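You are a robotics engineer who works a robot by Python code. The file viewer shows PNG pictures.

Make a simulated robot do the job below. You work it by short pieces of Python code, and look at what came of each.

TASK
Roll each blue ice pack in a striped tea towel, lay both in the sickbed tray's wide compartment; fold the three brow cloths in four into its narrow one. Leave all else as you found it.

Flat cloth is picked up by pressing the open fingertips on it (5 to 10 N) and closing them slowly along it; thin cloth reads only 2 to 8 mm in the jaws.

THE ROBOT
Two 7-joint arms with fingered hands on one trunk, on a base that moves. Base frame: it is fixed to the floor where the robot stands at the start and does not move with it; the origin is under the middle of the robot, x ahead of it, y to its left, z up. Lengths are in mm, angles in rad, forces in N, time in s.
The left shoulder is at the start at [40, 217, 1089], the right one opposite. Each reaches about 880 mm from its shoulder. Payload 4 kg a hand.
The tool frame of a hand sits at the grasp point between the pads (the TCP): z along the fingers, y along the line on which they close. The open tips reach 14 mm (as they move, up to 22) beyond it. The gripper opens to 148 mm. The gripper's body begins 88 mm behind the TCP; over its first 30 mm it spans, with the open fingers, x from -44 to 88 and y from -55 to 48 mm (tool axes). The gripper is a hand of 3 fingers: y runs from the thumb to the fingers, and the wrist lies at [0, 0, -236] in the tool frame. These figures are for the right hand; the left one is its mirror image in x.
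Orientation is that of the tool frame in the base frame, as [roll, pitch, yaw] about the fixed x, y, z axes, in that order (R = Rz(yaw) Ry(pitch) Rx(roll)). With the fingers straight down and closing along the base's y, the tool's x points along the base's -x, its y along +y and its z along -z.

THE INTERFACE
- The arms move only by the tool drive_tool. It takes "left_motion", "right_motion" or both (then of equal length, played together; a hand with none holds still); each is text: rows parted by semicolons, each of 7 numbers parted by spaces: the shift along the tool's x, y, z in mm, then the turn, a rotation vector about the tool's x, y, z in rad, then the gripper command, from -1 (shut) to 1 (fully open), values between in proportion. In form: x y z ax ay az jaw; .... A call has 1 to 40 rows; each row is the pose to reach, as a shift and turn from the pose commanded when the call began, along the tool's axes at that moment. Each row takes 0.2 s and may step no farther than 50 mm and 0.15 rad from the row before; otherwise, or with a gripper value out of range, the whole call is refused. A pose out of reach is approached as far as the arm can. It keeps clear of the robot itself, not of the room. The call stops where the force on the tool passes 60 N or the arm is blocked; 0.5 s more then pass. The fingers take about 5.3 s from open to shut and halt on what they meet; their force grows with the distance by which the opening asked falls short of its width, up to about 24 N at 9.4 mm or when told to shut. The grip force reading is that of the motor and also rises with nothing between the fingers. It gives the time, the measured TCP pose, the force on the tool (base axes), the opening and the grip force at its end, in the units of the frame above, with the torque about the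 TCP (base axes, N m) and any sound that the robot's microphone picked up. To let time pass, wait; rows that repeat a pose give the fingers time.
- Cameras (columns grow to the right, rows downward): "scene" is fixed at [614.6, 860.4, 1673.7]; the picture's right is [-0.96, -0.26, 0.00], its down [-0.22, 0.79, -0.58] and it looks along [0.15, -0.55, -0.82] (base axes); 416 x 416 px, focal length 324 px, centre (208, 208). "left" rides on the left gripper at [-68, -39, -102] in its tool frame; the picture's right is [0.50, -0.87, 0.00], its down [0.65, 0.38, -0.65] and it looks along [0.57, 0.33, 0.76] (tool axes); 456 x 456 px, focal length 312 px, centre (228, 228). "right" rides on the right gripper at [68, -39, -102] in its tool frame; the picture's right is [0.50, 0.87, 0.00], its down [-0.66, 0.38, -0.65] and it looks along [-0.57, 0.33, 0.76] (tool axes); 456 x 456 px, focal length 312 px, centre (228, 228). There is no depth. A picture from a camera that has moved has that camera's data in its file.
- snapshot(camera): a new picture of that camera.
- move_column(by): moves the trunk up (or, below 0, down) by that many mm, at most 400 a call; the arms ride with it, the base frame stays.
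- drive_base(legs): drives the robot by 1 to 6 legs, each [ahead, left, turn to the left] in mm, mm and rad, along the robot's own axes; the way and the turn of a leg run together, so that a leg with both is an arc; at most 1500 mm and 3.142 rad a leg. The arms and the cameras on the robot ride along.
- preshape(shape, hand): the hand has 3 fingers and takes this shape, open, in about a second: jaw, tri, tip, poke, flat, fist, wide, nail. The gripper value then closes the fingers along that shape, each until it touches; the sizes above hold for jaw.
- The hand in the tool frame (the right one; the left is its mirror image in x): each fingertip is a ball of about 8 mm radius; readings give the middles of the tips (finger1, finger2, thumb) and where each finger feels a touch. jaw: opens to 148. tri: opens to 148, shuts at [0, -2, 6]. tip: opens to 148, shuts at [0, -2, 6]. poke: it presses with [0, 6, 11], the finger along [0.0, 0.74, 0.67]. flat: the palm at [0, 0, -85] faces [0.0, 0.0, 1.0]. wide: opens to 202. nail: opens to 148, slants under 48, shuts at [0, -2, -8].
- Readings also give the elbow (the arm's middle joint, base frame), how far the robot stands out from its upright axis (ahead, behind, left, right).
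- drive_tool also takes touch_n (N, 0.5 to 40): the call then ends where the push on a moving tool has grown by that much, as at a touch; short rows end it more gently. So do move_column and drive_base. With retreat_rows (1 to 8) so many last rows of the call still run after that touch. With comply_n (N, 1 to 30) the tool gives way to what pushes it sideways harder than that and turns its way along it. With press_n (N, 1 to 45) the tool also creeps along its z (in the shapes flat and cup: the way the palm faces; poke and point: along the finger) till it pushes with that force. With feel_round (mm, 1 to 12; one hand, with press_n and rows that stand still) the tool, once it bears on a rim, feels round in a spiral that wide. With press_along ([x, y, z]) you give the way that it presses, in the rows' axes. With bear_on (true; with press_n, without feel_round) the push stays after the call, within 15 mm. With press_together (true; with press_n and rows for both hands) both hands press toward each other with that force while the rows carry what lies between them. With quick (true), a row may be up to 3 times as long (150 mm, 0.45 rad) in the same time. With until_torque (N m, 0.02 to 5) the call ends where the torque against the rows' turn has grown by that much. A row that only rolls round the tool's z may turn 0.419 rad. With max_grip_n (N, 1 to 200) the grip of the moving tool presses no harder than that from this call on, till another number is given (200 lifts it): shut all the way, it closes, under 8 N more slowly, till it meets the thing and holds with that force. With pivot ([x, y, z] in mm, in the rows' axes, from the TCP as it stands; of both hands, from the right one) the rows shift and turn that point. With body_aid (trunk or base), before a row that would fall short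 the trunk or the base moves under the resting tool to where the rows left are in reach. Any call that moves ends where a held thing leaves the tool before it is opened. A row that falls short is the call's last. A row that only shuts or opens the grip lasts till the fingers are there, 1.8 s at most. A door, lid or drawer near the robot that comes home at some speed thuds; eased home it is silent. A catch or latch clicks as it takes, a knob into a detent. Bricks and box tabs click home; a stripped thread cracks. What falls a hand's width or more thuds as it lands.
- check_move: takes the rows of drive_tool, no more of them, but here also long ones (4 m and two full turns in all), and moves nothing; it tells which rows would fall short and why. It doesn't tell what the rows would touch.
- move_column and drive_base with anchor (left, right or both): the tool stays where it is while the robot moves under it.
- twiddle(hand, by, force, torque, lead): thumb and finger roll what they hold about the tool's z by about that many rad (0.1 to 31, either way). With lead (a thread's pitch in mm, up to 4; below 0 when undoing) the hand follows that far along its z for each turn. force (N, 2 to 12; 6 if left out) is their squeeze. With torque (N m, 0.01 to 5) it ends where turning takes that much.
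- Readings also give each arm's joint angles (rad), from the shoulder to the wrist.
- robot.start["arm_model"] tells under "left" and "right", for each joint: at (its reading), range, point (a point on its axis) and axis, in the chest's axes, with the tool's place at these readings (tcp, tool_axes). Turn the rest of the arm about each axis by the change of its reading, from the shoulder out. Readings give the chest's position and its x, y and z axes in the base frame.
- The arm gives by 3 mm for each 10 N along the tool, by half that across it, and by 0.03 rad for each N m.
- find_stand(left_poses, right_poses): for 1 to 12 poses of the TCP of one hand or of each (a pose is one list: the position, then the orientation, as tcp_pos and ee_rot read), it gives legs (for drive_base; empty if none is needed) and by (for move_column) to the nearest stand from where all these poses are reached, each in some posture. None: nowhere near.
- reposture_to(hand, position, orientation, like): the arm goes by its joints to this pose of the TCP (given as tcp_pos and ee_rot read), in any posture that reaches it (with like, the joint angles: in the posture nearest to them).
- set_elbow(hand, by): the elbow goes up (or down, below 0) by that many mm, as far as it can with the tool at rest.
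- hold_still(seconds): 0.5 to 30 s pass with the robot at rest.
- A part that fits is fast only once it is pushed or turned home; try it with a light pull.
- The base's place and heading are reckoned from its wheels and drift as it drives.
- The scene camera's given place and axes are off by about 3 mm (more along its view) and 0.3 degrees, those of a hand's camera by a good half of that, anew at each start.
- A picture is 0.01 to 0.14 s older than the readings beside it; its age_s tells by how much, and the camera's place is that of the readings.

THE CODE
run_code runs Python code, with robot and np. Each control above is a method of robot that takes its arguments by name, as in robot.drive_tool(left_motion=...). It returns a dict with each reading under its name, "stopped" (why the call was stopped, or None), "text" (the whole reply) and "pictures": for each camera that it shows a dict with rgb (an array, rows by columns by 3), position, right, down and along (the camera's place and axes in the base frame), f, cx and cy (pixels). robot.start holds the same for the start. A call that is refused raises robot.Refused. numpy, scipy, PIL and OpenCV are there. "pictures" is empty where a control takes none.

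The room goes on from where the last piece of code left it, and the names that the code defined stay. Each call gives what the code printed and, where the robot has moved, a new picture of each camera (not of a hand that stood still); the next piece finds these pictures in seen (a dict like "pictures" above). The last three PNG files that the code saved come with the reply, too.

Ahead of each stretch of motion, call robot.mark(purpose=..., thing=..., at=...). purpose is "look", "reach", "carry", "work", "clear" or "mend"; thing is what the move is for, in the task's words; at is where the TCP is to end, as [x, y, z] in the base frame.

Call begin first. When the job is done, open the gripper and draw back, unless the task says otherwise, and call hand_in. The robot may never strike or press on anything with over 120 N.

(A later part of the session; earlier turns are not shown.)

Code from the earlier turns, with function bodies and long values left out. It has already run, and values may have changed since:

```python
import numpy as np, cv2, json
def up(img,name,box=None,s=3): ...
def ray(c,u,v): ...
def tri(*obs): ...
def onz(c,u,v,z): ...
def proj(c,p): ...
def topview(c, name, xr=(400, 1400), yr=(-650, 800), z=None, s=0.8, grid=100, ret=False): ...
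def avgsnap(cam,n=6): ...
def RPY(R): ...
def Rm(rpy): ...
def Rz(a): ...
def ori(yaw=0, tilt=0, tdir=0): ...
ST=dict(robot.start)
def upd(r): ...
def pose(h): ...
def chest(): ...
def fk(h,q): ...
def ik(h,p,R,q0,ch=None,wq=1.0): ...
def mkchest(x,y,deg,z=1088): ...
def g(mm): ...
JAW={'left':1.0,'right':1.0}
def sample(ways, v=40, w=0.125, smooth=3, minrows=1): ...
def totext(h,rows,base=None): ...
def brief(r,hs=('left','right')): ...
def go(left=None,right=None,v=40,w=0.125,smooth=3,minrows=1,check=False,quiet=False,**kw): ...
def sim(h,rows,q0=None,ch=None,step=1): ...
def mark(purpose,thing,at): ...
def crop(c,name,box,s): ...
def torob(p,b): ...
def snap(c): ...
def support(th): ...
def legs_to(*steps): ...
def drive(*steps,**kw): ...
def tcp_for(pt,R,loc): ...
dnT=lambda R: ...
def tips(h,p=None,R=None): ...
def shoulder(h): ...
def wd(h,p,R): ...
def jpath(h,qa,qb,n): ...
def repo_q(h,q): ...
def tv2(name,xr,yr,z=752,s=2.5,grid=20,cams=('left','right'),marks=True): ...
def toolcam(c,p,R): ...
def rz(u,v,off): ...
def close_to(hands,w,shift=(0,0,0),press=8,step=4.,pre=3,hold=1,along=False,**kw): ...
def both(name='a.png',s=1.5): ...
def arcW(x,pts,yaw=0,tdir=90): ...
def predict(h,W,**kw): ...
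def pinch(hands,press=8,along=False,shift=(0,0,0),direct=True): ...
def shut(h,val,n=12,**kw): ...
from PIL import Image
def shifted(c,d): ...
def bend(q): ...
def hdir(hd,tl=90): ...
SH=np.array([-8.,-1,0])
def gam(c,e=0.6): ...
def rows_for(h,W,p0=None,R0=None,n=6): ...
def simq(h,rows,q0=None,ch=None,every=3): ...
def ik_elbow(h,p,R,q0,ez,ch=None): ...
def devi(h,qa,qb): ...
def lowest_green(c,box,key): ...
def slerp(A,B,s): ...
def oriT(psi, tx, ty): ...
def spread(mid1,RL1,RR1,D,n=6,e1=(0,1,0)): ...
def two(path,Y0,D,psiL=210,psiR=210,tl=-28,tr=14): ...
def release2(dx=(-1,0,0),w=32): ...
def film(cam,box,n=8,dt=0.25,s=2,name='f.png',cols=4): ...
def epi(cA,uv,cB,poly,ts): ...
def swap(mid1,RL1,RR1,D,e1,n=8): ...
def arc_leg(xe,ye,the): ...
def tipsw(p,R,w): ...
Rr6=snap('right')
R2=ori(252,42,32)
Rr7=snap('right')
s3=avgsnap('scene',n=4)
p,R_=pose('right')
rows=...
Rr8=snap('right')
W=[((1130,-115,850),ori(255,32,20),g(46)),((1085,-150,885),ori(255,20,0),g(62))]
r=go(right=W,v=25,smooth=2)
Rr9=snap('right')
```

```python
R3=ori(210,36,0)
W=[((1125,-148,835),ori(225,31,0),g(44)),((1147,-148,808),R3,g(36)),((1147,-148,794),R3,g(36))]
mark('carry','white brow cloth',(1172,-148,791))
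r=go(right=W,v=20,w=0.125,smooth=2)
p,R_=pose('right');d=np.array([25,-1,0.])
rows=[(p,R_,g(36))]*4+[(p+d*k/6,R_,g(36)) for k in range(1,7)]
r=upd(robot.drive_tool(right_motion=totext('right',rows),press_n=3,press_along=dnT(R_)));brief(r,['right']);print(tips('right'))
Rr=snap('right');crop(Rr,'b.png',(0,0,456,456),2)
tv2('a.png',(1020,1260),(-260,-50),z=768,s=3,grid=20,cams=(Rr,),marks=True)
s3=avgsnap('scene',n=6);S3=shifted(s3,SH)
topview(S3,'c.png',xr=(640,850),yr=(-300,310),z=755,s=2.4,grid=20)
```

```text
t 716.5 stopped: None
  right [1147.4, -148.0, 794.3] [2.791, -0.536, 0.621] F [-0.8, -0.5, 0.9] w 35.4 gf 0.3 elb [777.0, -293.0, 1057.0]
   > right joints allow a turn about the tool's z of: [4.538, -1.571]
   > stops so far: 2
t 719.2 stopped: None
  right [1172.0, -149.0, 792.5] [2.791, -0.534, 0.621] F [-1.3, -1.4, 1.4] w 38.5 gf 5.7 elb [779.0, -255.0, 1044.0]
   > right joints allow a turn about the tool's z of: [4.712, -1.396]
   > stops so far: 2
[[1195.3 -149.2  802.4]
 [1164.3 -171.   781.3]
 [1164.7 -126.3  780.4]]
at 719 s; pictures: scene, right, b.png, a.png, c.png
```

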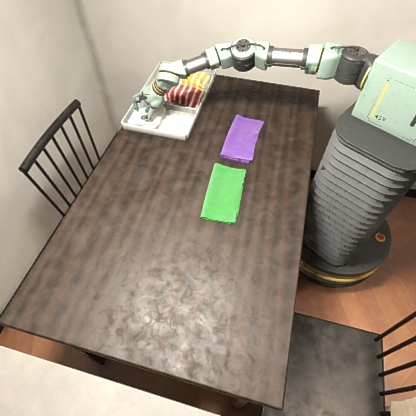

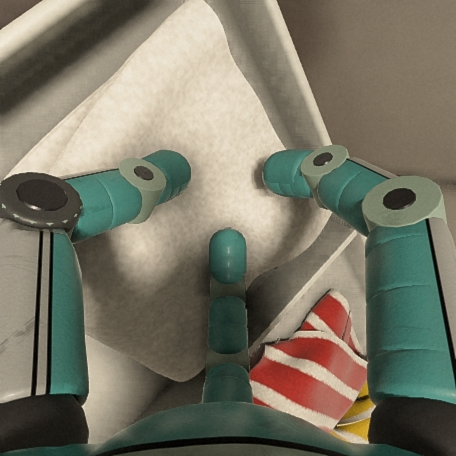

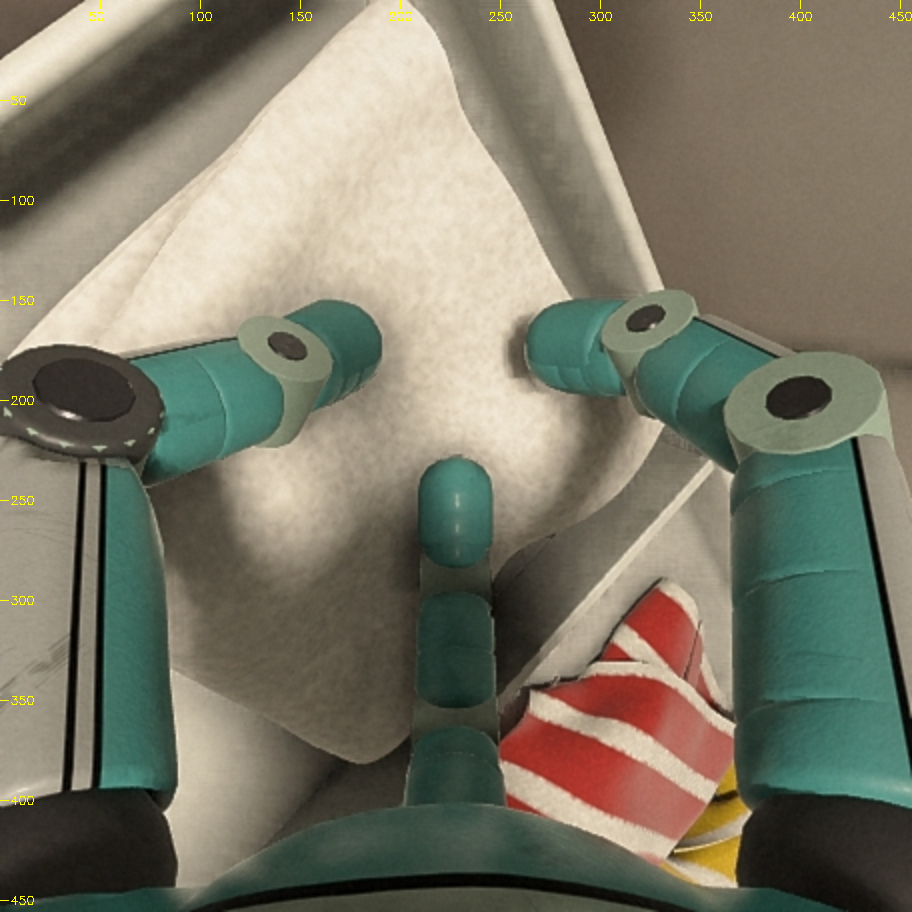

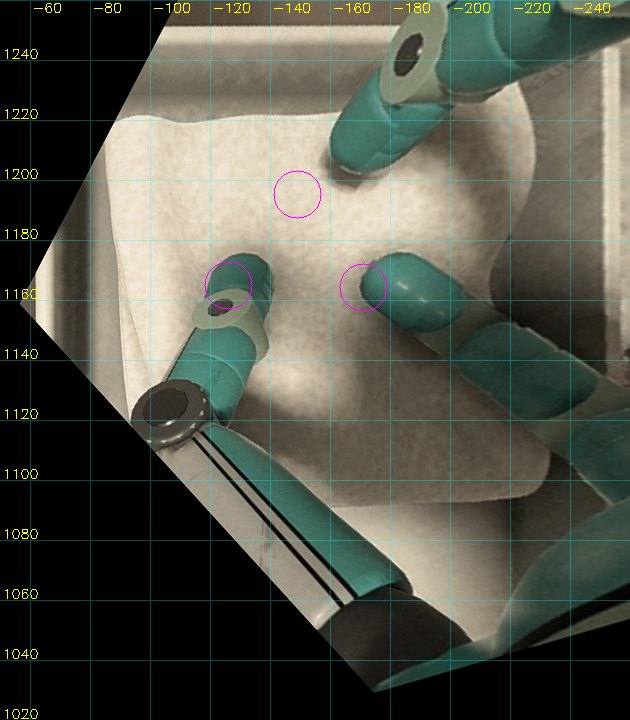

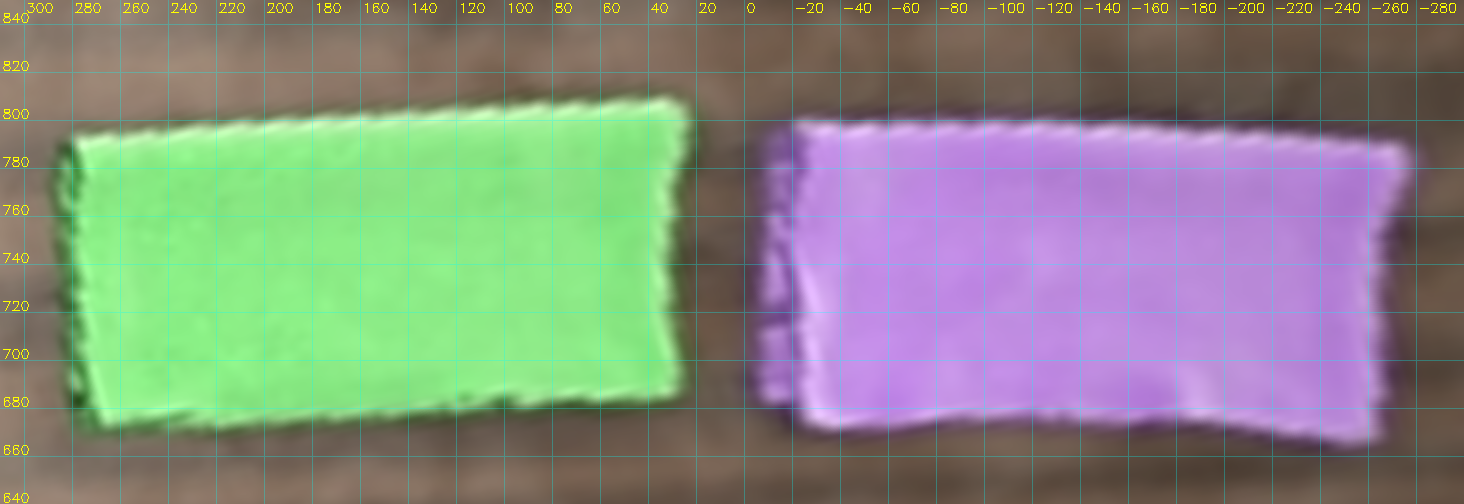

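```python
Rg=ori(183.3,0,0)
p,R_=pose('right')
W=[(p+np.array([-3,0,25]),R_,g(38)),((1090,-130,875),ori(205,22,0),g(50)),((800,50,860),ori(185,2,0),g(64)),((745,70,815),Rg,g(64))]
q=simq('right',rows_for('right',W+[((745,70,760),Rg),((745,70,1000),Rg),((870,-40,1010),ori(135,0,0)),((985,-152,1000),ori(90,0,0)),((1075,-152,880),ori(90,12,0)),((1004,-152,780),ori(90,0,0))]),every=4)
mark('reach','green brow cloth',(745,70,760))
r=go(right=W[:3],v=40,smooth=3) if False else go(right=W,v=40,smooth=3)
Rr=snap('right');crop(Rr,'b.png',(0,0,456,456),2)
tv2('a.png',(640,850),(-40,200),z=757,s=3,grid=20,cams=(Rr,),marks=True)
s3=avgsnap('scene',n=4);crop(gam(s3,2.6),'c.png',(110,75,200,150),10)
```

```text
[1170.0, -149.0, 805.0] err 0.0 [1.57, 1.19, -1.95, 0.66, -1.93, 0.96, -1.62] elbow [781.0, -260.0, 1050.0]
[1090.0, -130.0, 875.0] err 0.0 [1.94, 1.27, -2.03, 0.96, -2.13, 1.5, -1.65] elbow [777.0, -296.0, 1097.0]
[985.0, -65.0, 870.0] err 0.0 [1.99, 1.27, -2.04, 1.34, -2.21, 1.73, -1.27] elbow [776.0, -298.0, 1104.0]
[879.0, 1.0, 864.0] err 0.0 [1.95, 1.19, -1.99, 1.55, -2.13, 1.82, -0.89] elbow [778.0, -266.0, 1110.0]
[772.0, 60.0, 838.0] err 0.0 [1.81, 1.06, -1.88, 1.71, -2.03, 1.76, -0.47] elbow [778.0, -218.0, 1101.0]
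[745.0, 70.0, 790.0] err 0.0 [1.69, 1.03, -1.86, 1.76, -2.04, 1.65, -0.32] elbow [778.0, -203.0, 1078.0]
[745.0, 70.0, 910.0] err 0.0 [1.96, 1.02, -1.86, 1.73, -1.99, 1.93, -0.48] elbow [772.0, -208.0, 1136.0]
[763.0, 54.0, 1001.0] err 0.0 [2.18, 0.99, -1.91, 1.6, -2.0, 2.16, -0.6] elbow [760.0, -219.0, 1181.0]
[834.0, -9.0, 1007.0] err 0.0 [2.27, 1.13, -2.0, 1.49, -2.13, 2.28, -0.43] elbow [765.0, -269.0, 1169.0]
[908.0, -77.0, 1007.0] err 0.0 [2.35, 1.22, -2.08, 1.29, -2.28, 2.37, -0.3] elbow [765.0, -302.0, 1158.0]
[985.0, -152.0, 1000.0] err 0.0 [2.34, 1.23, -2.12, 0.92, -2.39, 2.37, -0.17] elbow [766.0, -305.0, 1153.0]
[1057.0, -152.0, 904.0] err 0.0 [1.98, 1.25, -1.95, 0.82, -2.18, 1.85, 0.04] elbow [777.0, -291.0, 1108.0]
[1022.0, -152.0, 805.0] err 0.0 [1.73, 1.31, -1.91, 0.93, -1.97, 1.68, 0.18] elbow [778.0, -305.0, 1071.0]
[1004.0, -152.0, 780.0] err 0.0 [1.67, 1.32, -1.91, 0.96, -1.91, 1.66, 0.21] elbow [777.0, -308.0, 1063.0]
t 723.6 stopped: None
  right [745.3, 68.8, 813.1] [-3.142, 0.0, 0.059] F [0.1, -0.4, -0.2] w 64.2 gf 0.1 elb [777.0, -210.0, 1088.0]
   > right joints allow a turn about the tool's z of: [3.491, -2.618]
   > stops so far: 2
at 724 s; pictures: scene, right, b.png, a.png, c.png
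```

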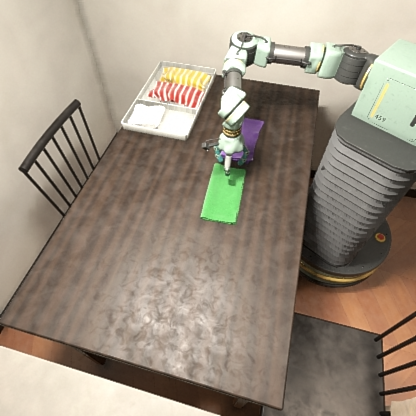

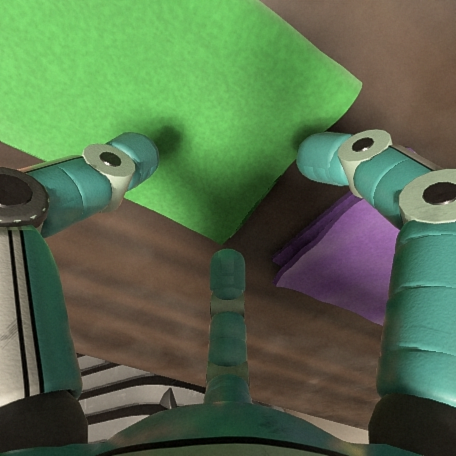

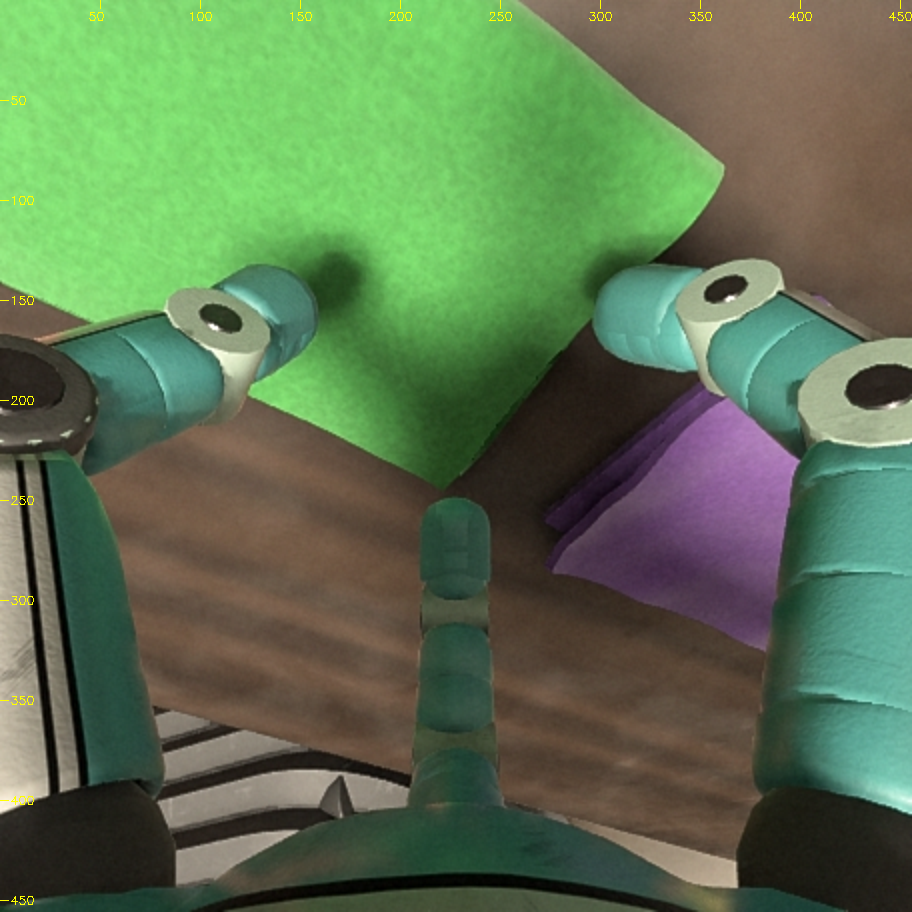

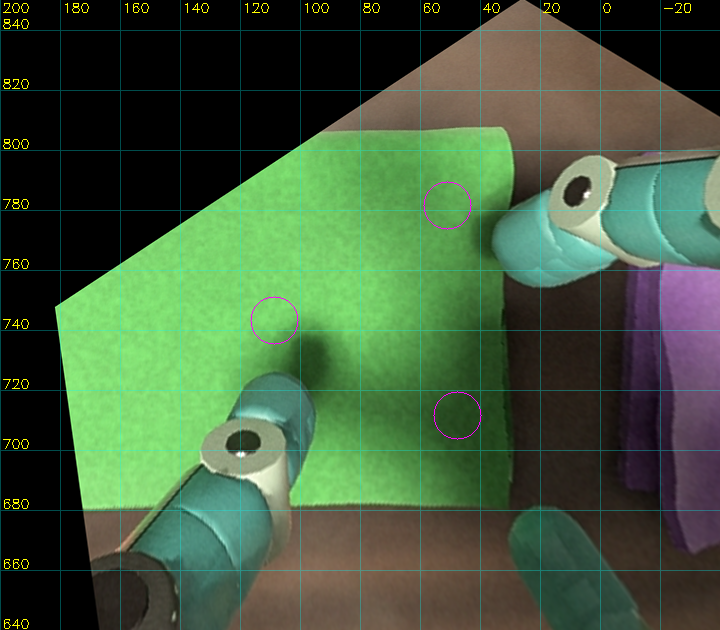

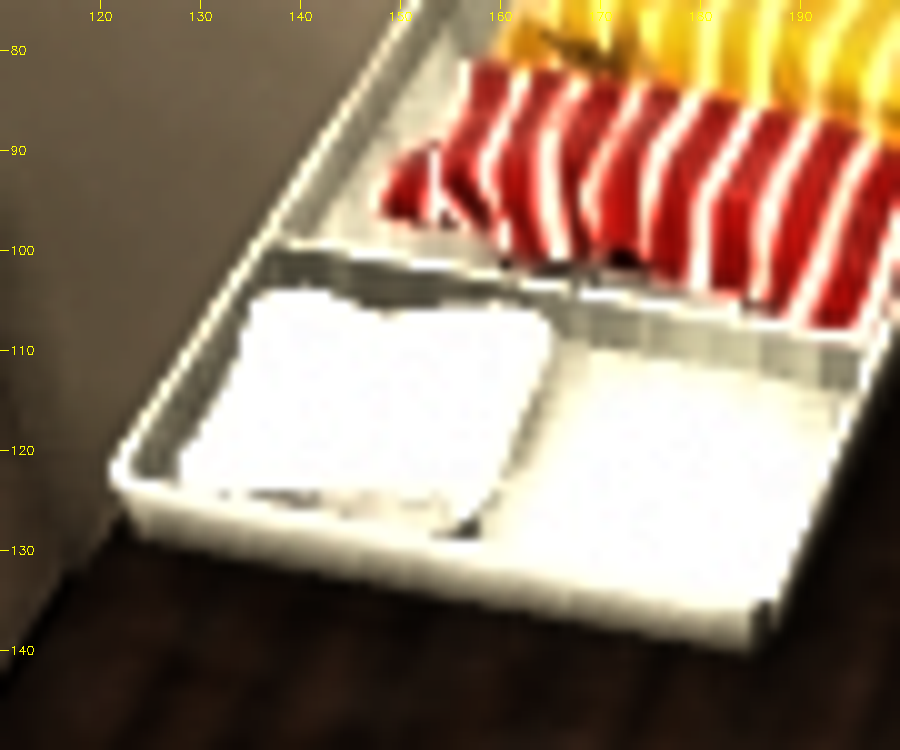

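```python
Rg=ori(182,0,0)
mark('reach','green brow cloth',(744.5,69,768))
r=go(right=[((744.5,69,775),Rg,g(64))],v=15,smooth=2)
r=close_to(['right'],0,pre=4,hold=3,press=8,step=4,max_grip_n=16);print(tips('right'))
Rr=snap('right');crop(Rr,'b.png',(0,0,456,456),2)
```

```text
t 724.9 stopped: None
  right [745.4, 68.9, 775.6] [3.14, 0.002, 0.04] F [-0.1, -0.2, 0.1] w 64.2 gf 0.1 elb [777.0, -206.0, 1070.0]
   > right joints allow a turn about the tool's z of: [3.84, -2.793]
   > stops so far: 2
t 732.7 stopped: None
  right [744.8, 69.9, 767.4] [-3.136, -0.002, 0.031] F [1.3, 0.7, 8.2] w 23.1 gf 15.8 elb [777.0, -205.0, 1065.0]
   > right joints allow a turn about the tool's z of: [3.84, -2.793]
   > stops so far: 2
[[757.   63.9 763.6]
 [733.6  62.5 764.8]
 [744.6  84.6 763.2]]
at 733 s; pictures: scene, right, b.png
```

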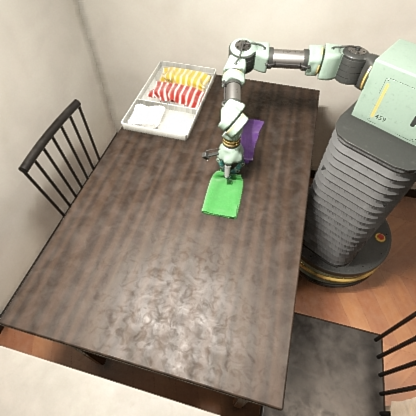

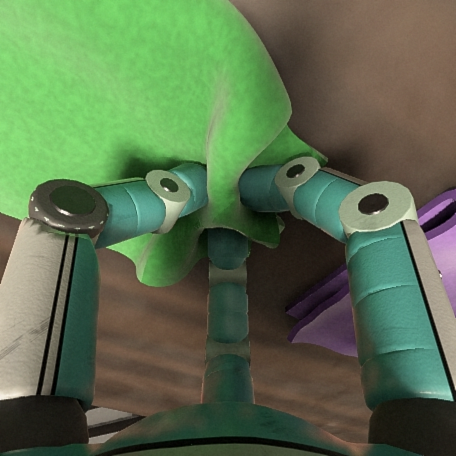

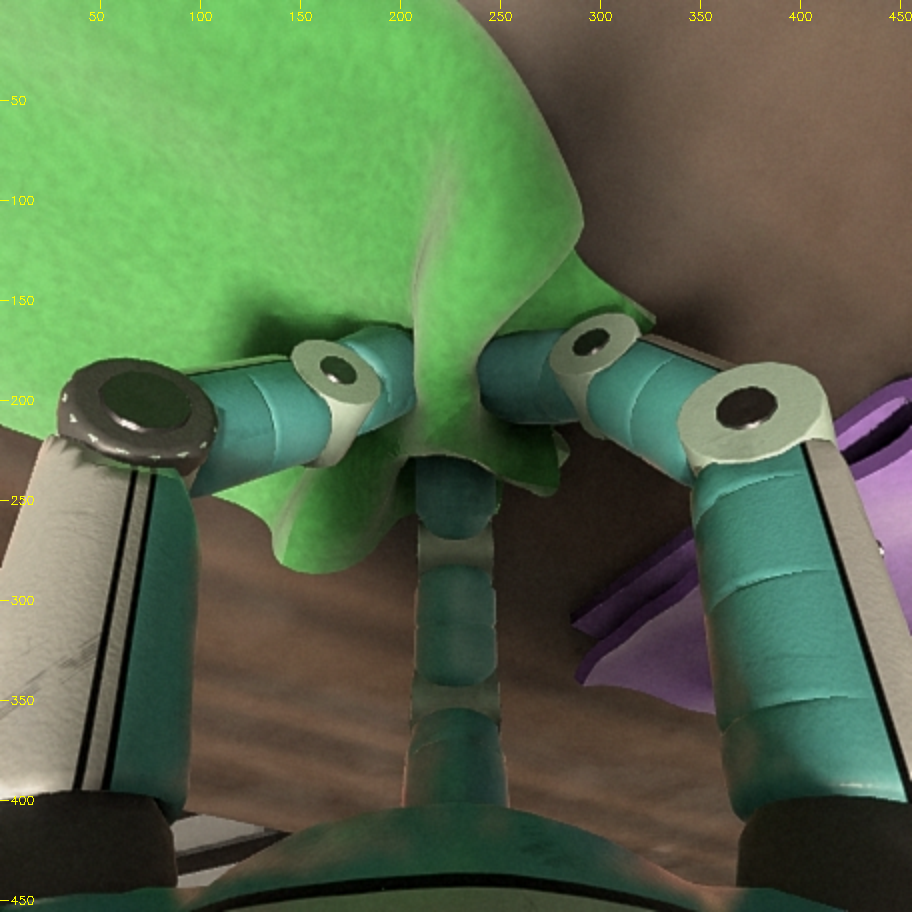

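```python
mark('carry','green brow cloth',(800,20,1020))
W=[((745,72,800),Rg,-1),((745,85,900),Rg,-1),((750,85,1000),Rg,-1),((800,30,1020),ori(160,0,0),-1)]
r=go(right=W,v=22,w=0.1,smooth=3)
Rr=snap('right');crop(Rr,'b.png',(0,0,456,456),2)
s3=avgsnap('scene',n=4);crop(s3,'c.png',(165,90,275,210),8)
L=snap('left');print(proj(L,pose('right')[0]));crop(L,'a.png',(130,180,380,430),3.6)
```

```text
t 736.5 stopped: None
  right [800.1, 31.1, 1016.3] [3.136, 0.004, -0.342] F [-0.6, 0.2, -0.6] w 21.8 gf 16.4 elb [760.0, -238.0, 1181.0]
   > right joints allow a turn about the tool's z of: [3.84, -2.443]
   > stops so far: 2
(np.float64(230.35069990701206), np.float64(350.5710954068153))
at 737 s; pictures: scene, right, b.png, c.png, a.png
```

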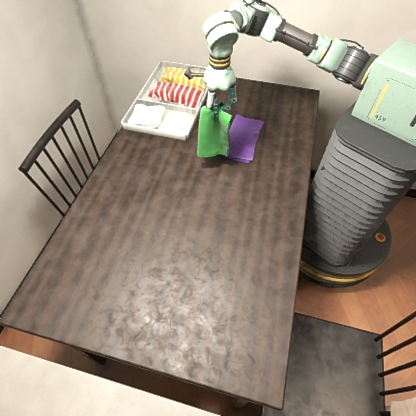

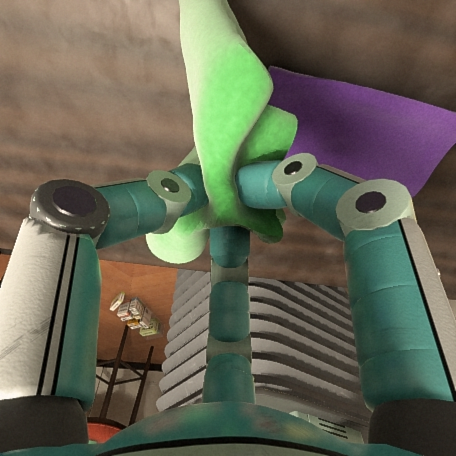

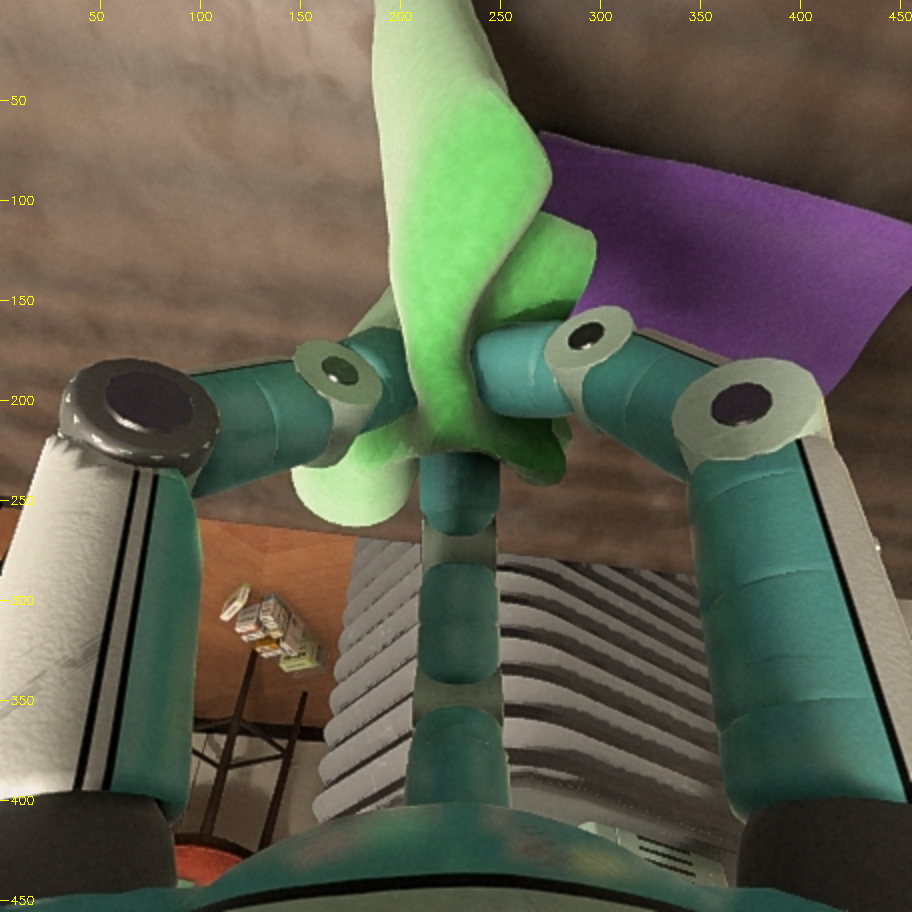

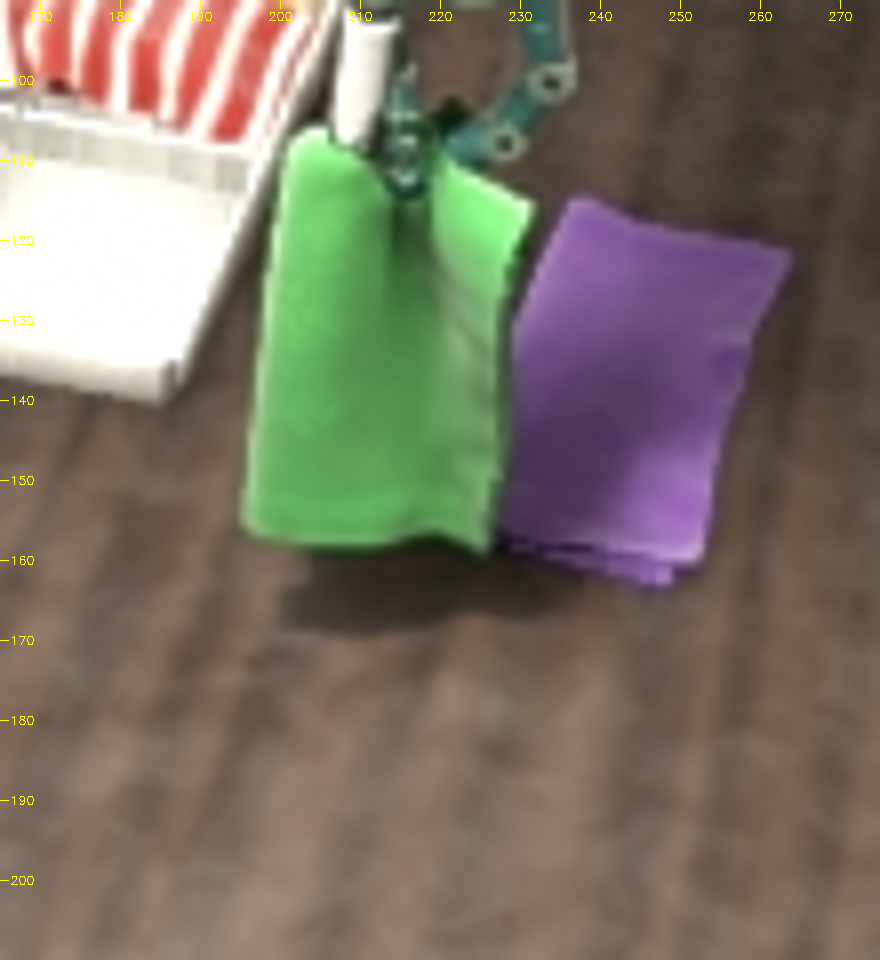

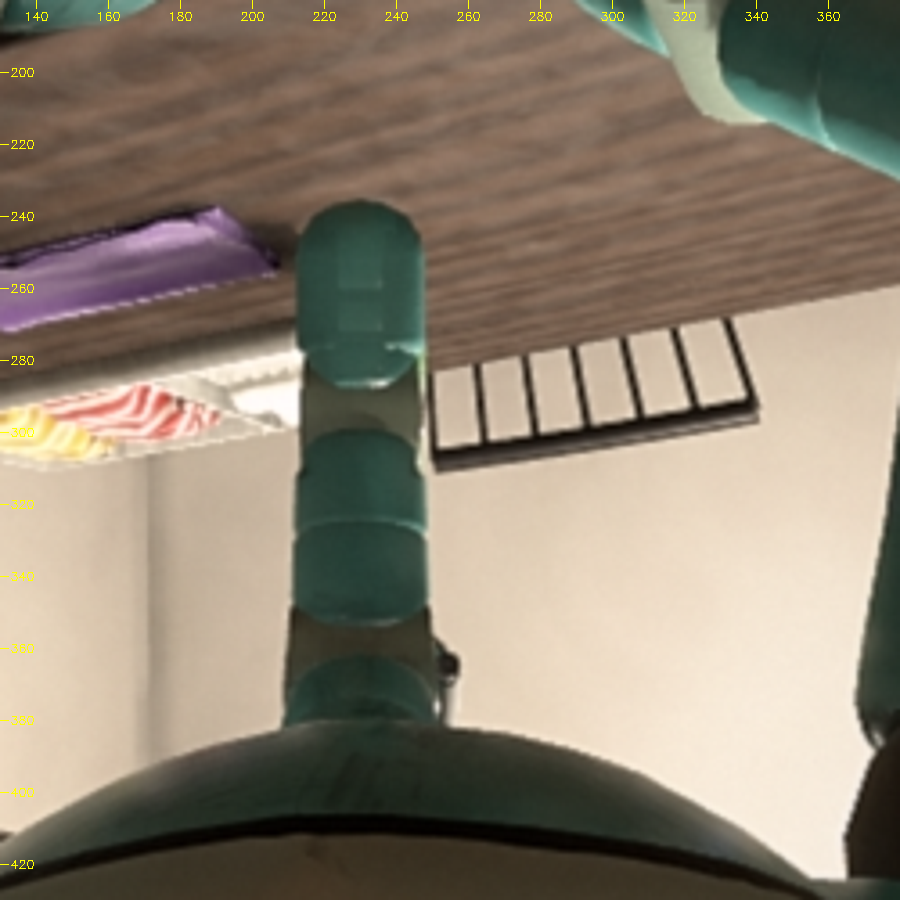

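```python
S3=shifted(s3,SH);p,R_=pose('right')
def onplane(c,u,v,p0,n):
    o,d=ray(c,u,v);return (o+d*((np.array(p0)-o)@n)/(d@n)).round(1)
n=np.array([np.cos(np.radians(70)),np.sin(np.radians(70)),0])
for uv in [(196,156.3),(210,158.3),(219,157),(226,159)]:
    print(uv,[onplane(S3,*uv,p+n*o,n).tolist() for o in (0,15,30)])
```

```text
(196, 156.3) [[892.4, -2.5, 740.9], [886.4, 15.7, 760.5], [880.4, 33.8, 780.2]]
(210, 158.3) [[828.8, 20.7, 770.4], [824.1, 38.3, 789.4], [819.4, 56.0, 808.4]]
(219, 157) [[790.7, 34.5, 801.6], [786.8, 51.9, 820.0], [782.9, 69.3, 838.4]]
(226, 159) [[761.9, 45.0, 809.6], [758.6, 62.2, 827.8], [755.3, 79.3, 846.0]]
at 737 s; pictures: none, as the robot has not moved
```

```python
mark('carry','green brow cloth',(985,-152,1020))
W=[((890,-50,1032),ori(125,0,0),-1),((985,-152,1025),ori(90,0,0),-1)]
r=go(right=W,v=25,w=0.125,smooth=3);print(ST['right_joint angles'])
Rr=snap('right');crop(Rr,'b.png',(0,0,456,456),2)
s3=avgsnap('scene',n=4);crop(s3,'c.png',(130,50,230,150),9)
L=snap('left');print(proj(L,pose('right')[0]));crop(L,'a.png',(130,240,260,370),6.5)
```

```text
t 741.1 stopped: None
  right [984.5, -152.3, 1026.8] [-3.133, -0.005, -1.571] F [0.3, 0.1, -0.5] w 20.7 gf 16.4 elb [760.0, -299.0, 1170.0]
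   > right joints allow a turn about the tool's z of: [3.491, -2.793]
   > stops so far: 2
[2.409, 1.192, -2.155, 0.874, -2.445, 2.452, -0.255]
(np.float64(197.4166648523345), np.float64(362.526790706493))
at 742 s; pictures: scene, right, b.png, c.png, a.png
```

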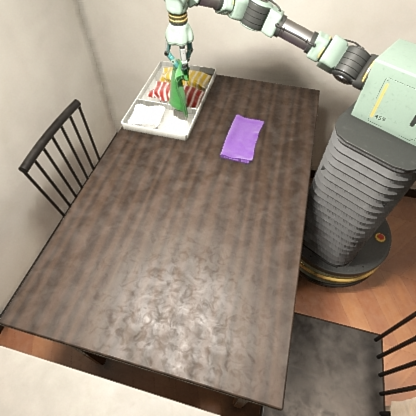

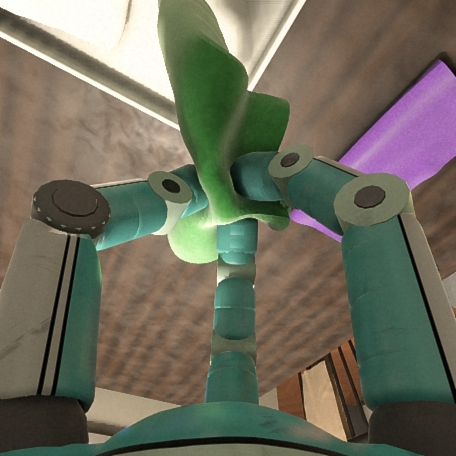

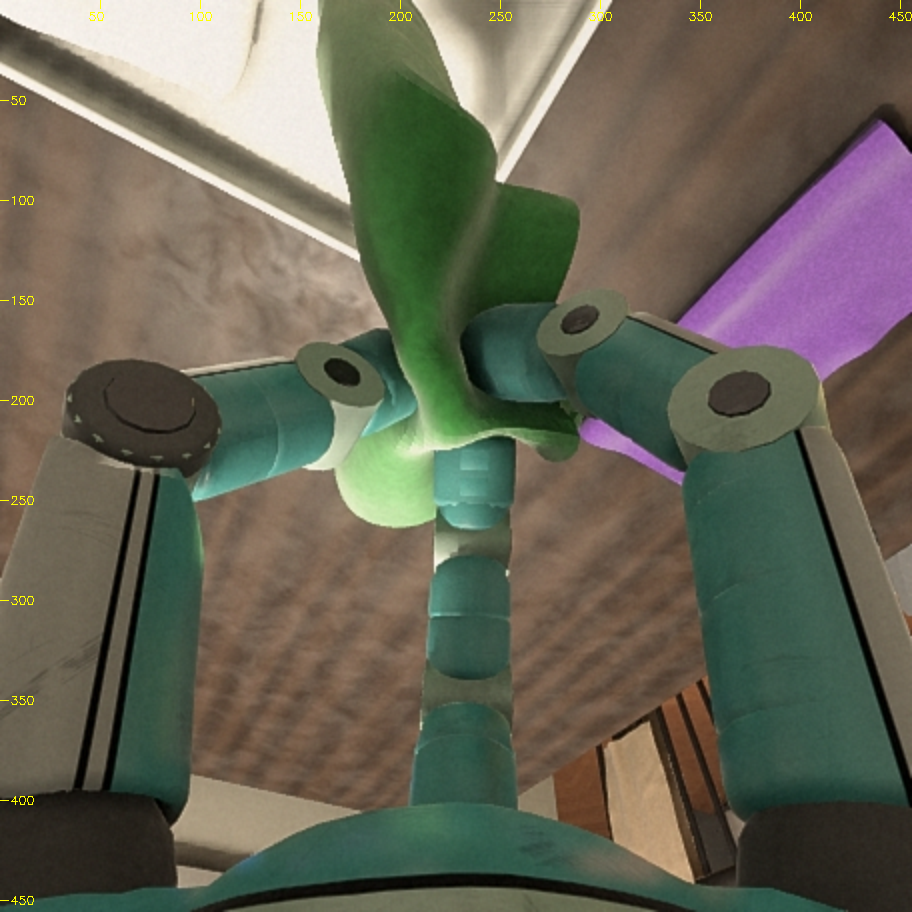

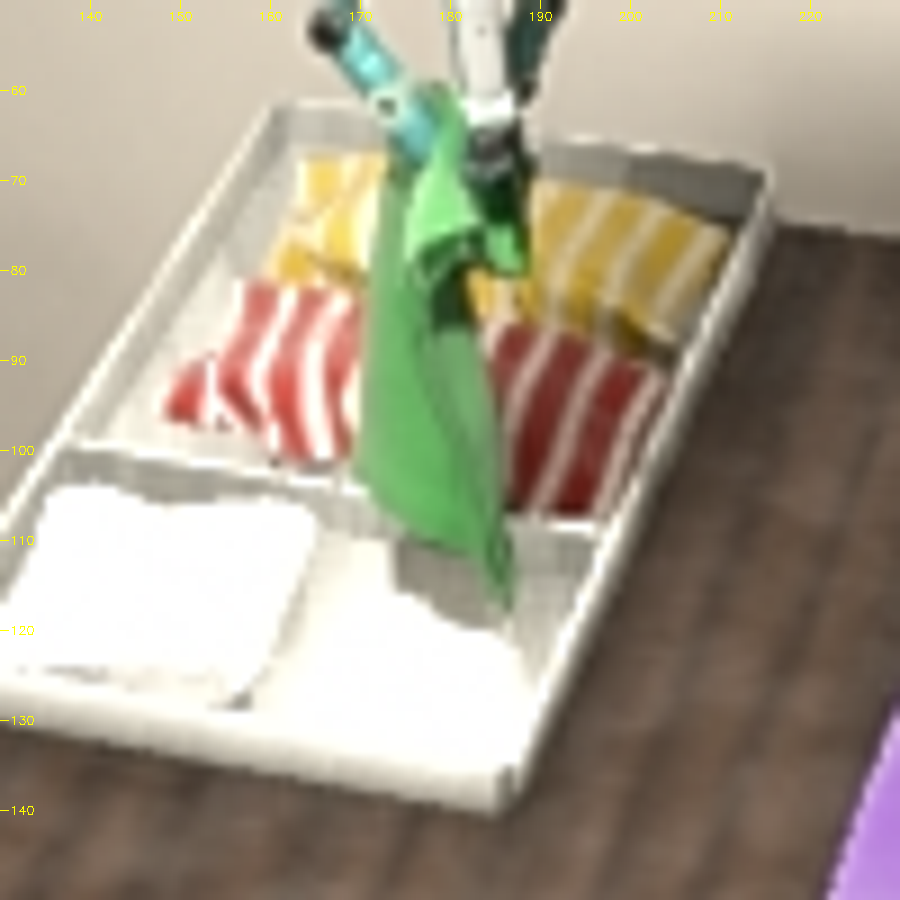

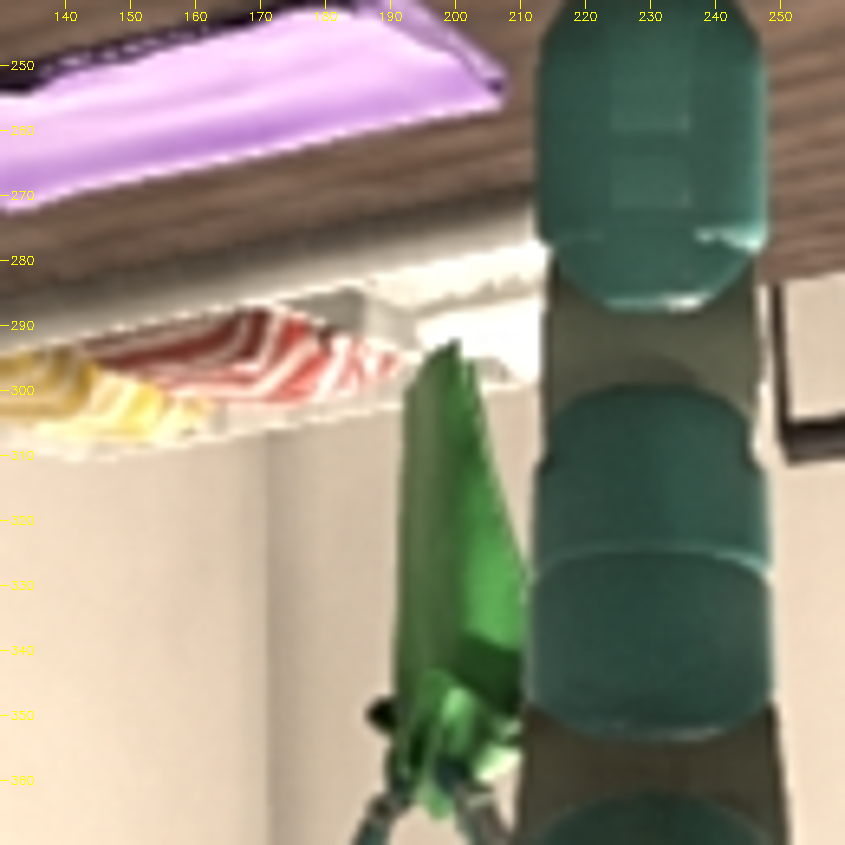

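```python
S3=shifted(s3,SH)
print(tips('right'),ST['right_fingertips'])
for t in tips('right'): print(np.round(proj(L,t),1),np.round(proj(S3,t),1))
for s_,l_ in [((186.5,117.5),(200,292.5)),((169.5,102),(192,298.5)),((175,109),(194,296)),((182,111.5),(196,294))]:
    print(tri((S3,*s_),(L,*l_)),tri((S3,*s_),(L,l_[0]-2,l_[1]+4)),[onz(S3,*s_,z).round().tolist() for z in (790,800,810)])
print(np.round(proj(L,np.array([950,-69,781.])),1),np.round(proj(L,np.array([950,-237,781.])),1))
s4=snap('scene');crop(s4,'c.png',(130,50,230,150),9)
```

```text
[[ 982.9 -166.6 1024.2]
 [ 976.7 -146.4 1024.3]
 [ 999.2 -152.5 1022.6]] [[14.3, 1.6, 2.7], [-5.9, 7.8, 2.4], [0.2, -14.7, 4.3]]
[193.  362.1] [182.4  63.4]
[197.9 361.5] [182.3  66.7]
[199.4 361. ] [176.9  65.3]
(array([ 965.9, -122.2,  819.5]), [2.1, 2.1]) (array([ 963.8, -124. ,  827.1]), [4.9, 4.9]) [[979.0, -159.0, 790.0], [974.0, -148.0, 800.0], [970.0, -136.0, 810.0]]
(array([1069.1, -207.1,  809.6]), [3.8, 3.8]) (array([1066.4, -208.8,  818. ]), [3.9, 3.9]) [[1081.0, -237.0, 790.0], [1075.0, -225.0, 800.0], [1070.0, -213.0, 810.0]]
(array([1033.4, -177.4,  808.3]), [0.2, 0.2]) (array([1030.7, -178.9,  816.6]), [7.6, 7.6]) [[1042.0, -199.0, 790.0], [1037.0, -187.0, 800.0], [1033.0, -175.0, 810.0]]
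(array([ 996.1, -153.9,  815.6]), [4.4, 4.4]) (array([ 993.9, -155.7,  823.4]), [2.8, 2.8]) [[1009.0, -191.0, 790.0], [1004.0, -179.0, 800.0], [1000.0, -167.0, 810.0]]
[211.5 277.5] [166.6 286.8]
at 742 s; pictures: c.png
```

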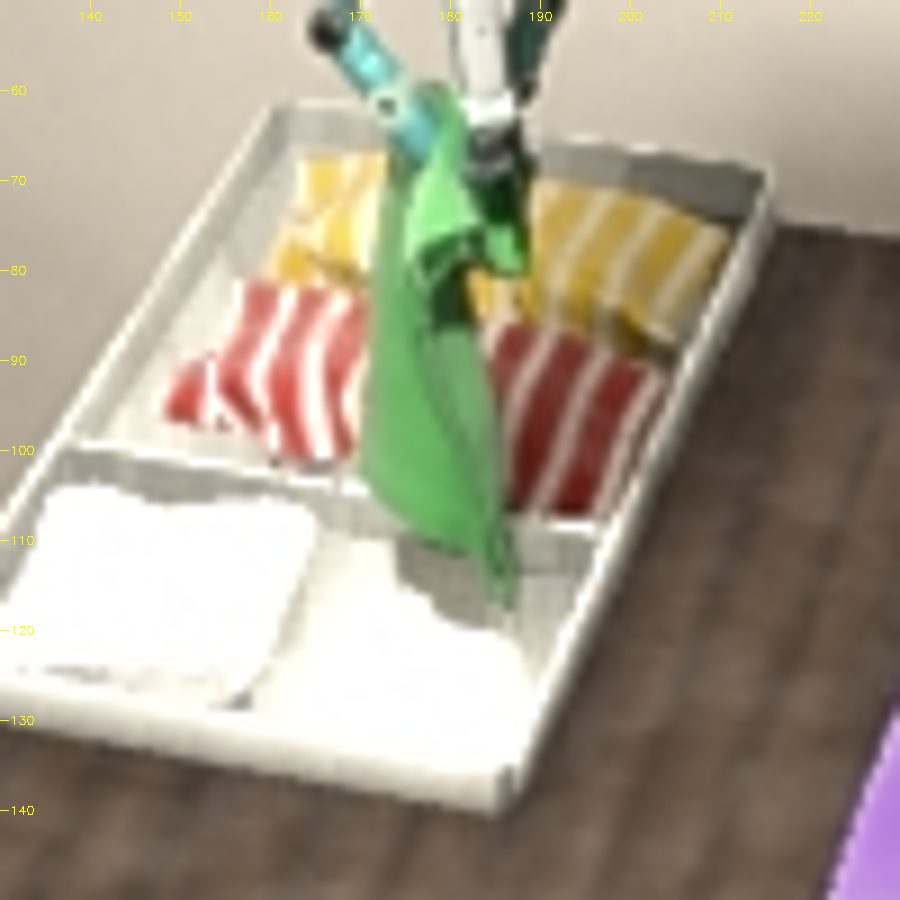

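```python
mark('carry','green brow cloth',(983,-135,1008))
W=[((983,-135,1008),ori(48,0,0),-1)]
r=go(right=W,v=10,w=0.09,smooth=3);print(ST['right_joint angles'],ST['right_fingertips'])
Rr=snap('right');crop(Rr,'b.png',(0,0,456,456),2)
s3=avgsnap('scene',n=4);crop(s3,'c.png',(130,50,230,150),9);S3=shifted(s3,SH)
L=snap('left');print(proj(L,pose('right')[0]));crop(L,'a.png',(130,240,260,370),6.5)
```

```text
t 745.0 stopped: None
  right [982.4, -135.2, 1007.7] [3.136, -0.003, -2.302] F [0.8, 0.2, -0.4] w 18.0 gf 16.2 elb [766.0, -291.0, 1153.0]
   > right joints allow a turn about the tool's z of: [2.618, -3.665]
   > stops so far: 2
[2.264, 1.206, -1.981, 0.894, -2.487, 2.457, 0.511] [[15.7, -0.4, 3.9], [-2.7, 9.5, 2.8], [-0.4, -13.7, 3.8]]
(np.float64(201.7335231764679), np.float64(355.1977214322661))
at 745 s; pictures: scene, right, b.png, c.png, a.png
```

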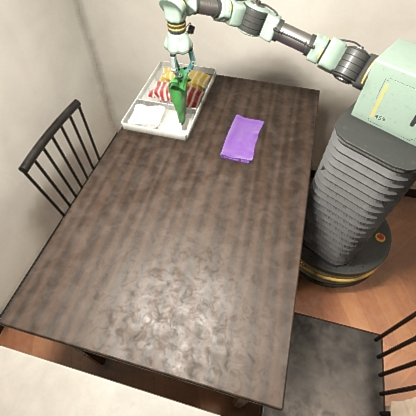

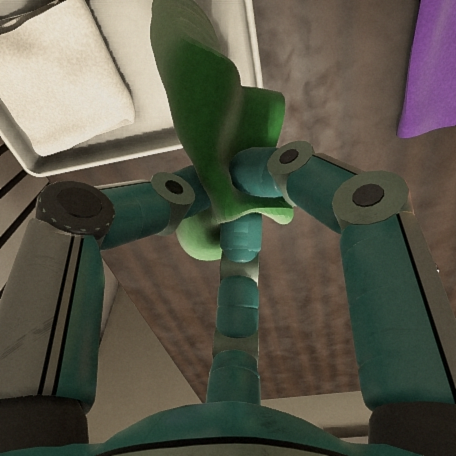

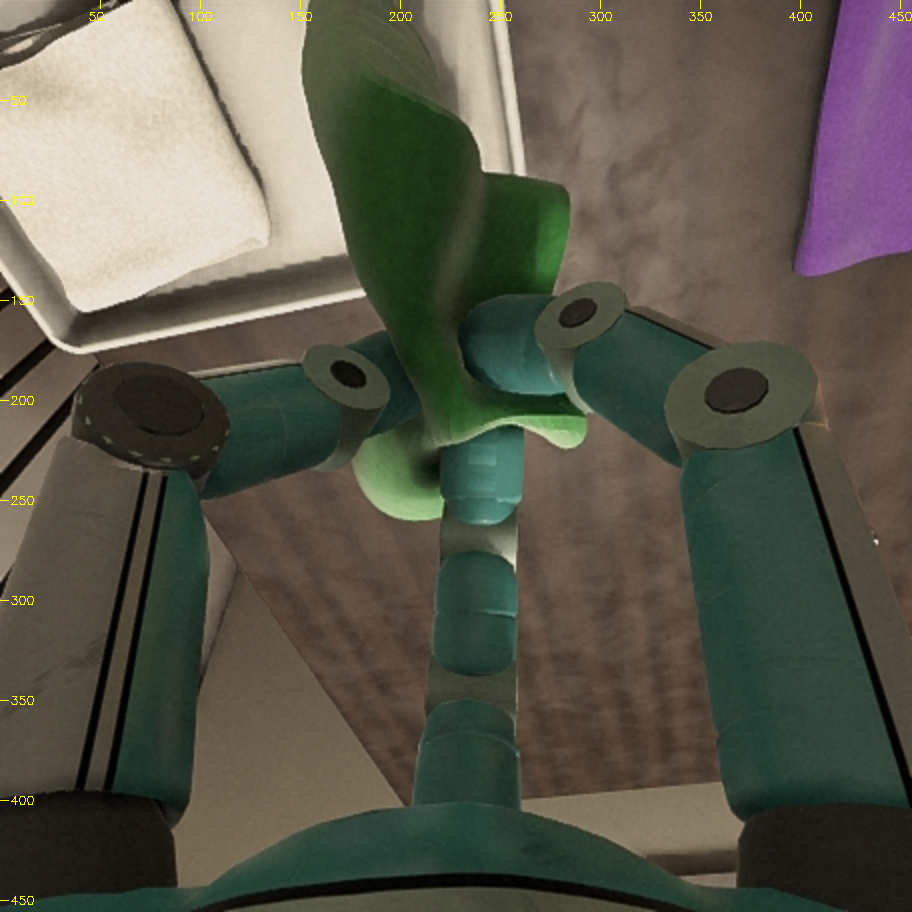

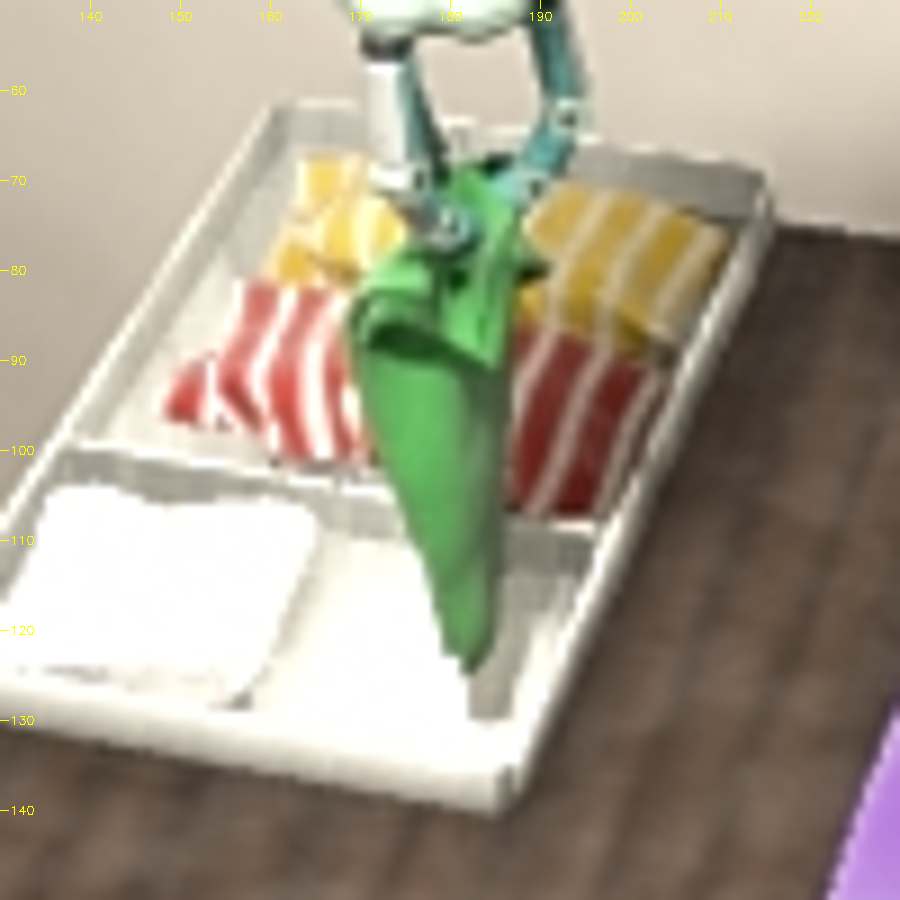

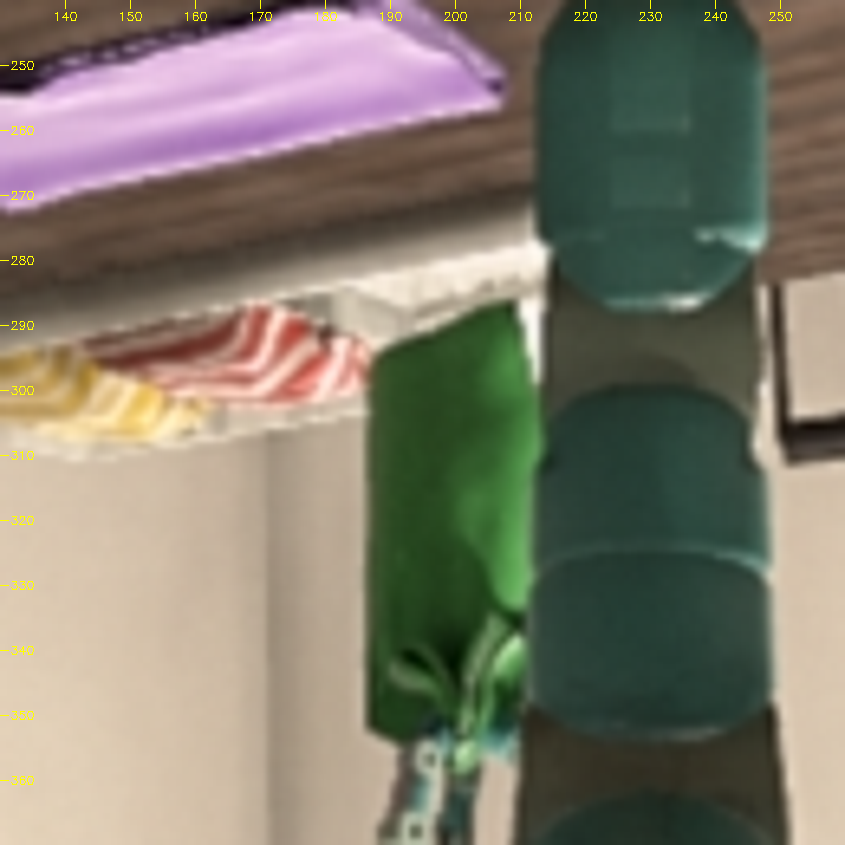

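```python
print(tri((S3,182,124.5),(L,208.5,286.5)),tri((S3,182,124.5),(L,207.5,288.5)))
for z in (785,795,805): print(z,onz(S3,182,124.5,z).round(),'left -y corner ray',[onplane(L,187,294.5,np.array([x,0,0]),np.array([1.,0,0])).round().tolist() for x in (980,1000,1020)])
a=topview(Rr,None,xr=(920,1260),yr=(-280,-30),z=781,s=2.4,grid=20,ret=True)
b=topview(Rr,None,xr=(920,1260),yr=(-280,-30),z=760,s=2.4,grid=20,ret=True)
Image.fromarray(np.concatenate([a,b],1)).save('a.png')
```

```text
(array([977.5, -95.9, 802.4]), [2.4, 2.4]) (array([976.6, -96.9, 806.2]), [1.1, 1.1])
785 [ 985. -119.  785.] left -y corner ray [[980.0, -176.0, 813.0], [1000.0, -187.0, 807.0], [1020.0, -198.0, 802.0]]
795 [ 981. -108.  795.] left -y corner ray [[980.0, -176.0, 813.0], [1000.0, -187.0, 807.0], [1020.0, -198.0, 802.0]]
805 [977. -97. 805.] left -y corner ray [[980.0, -176.0, 813.0], [1000.0, -187.0, 807.0], [1020.0, -198.0, 802.0]]
at 745 s; pictures: a.png
```

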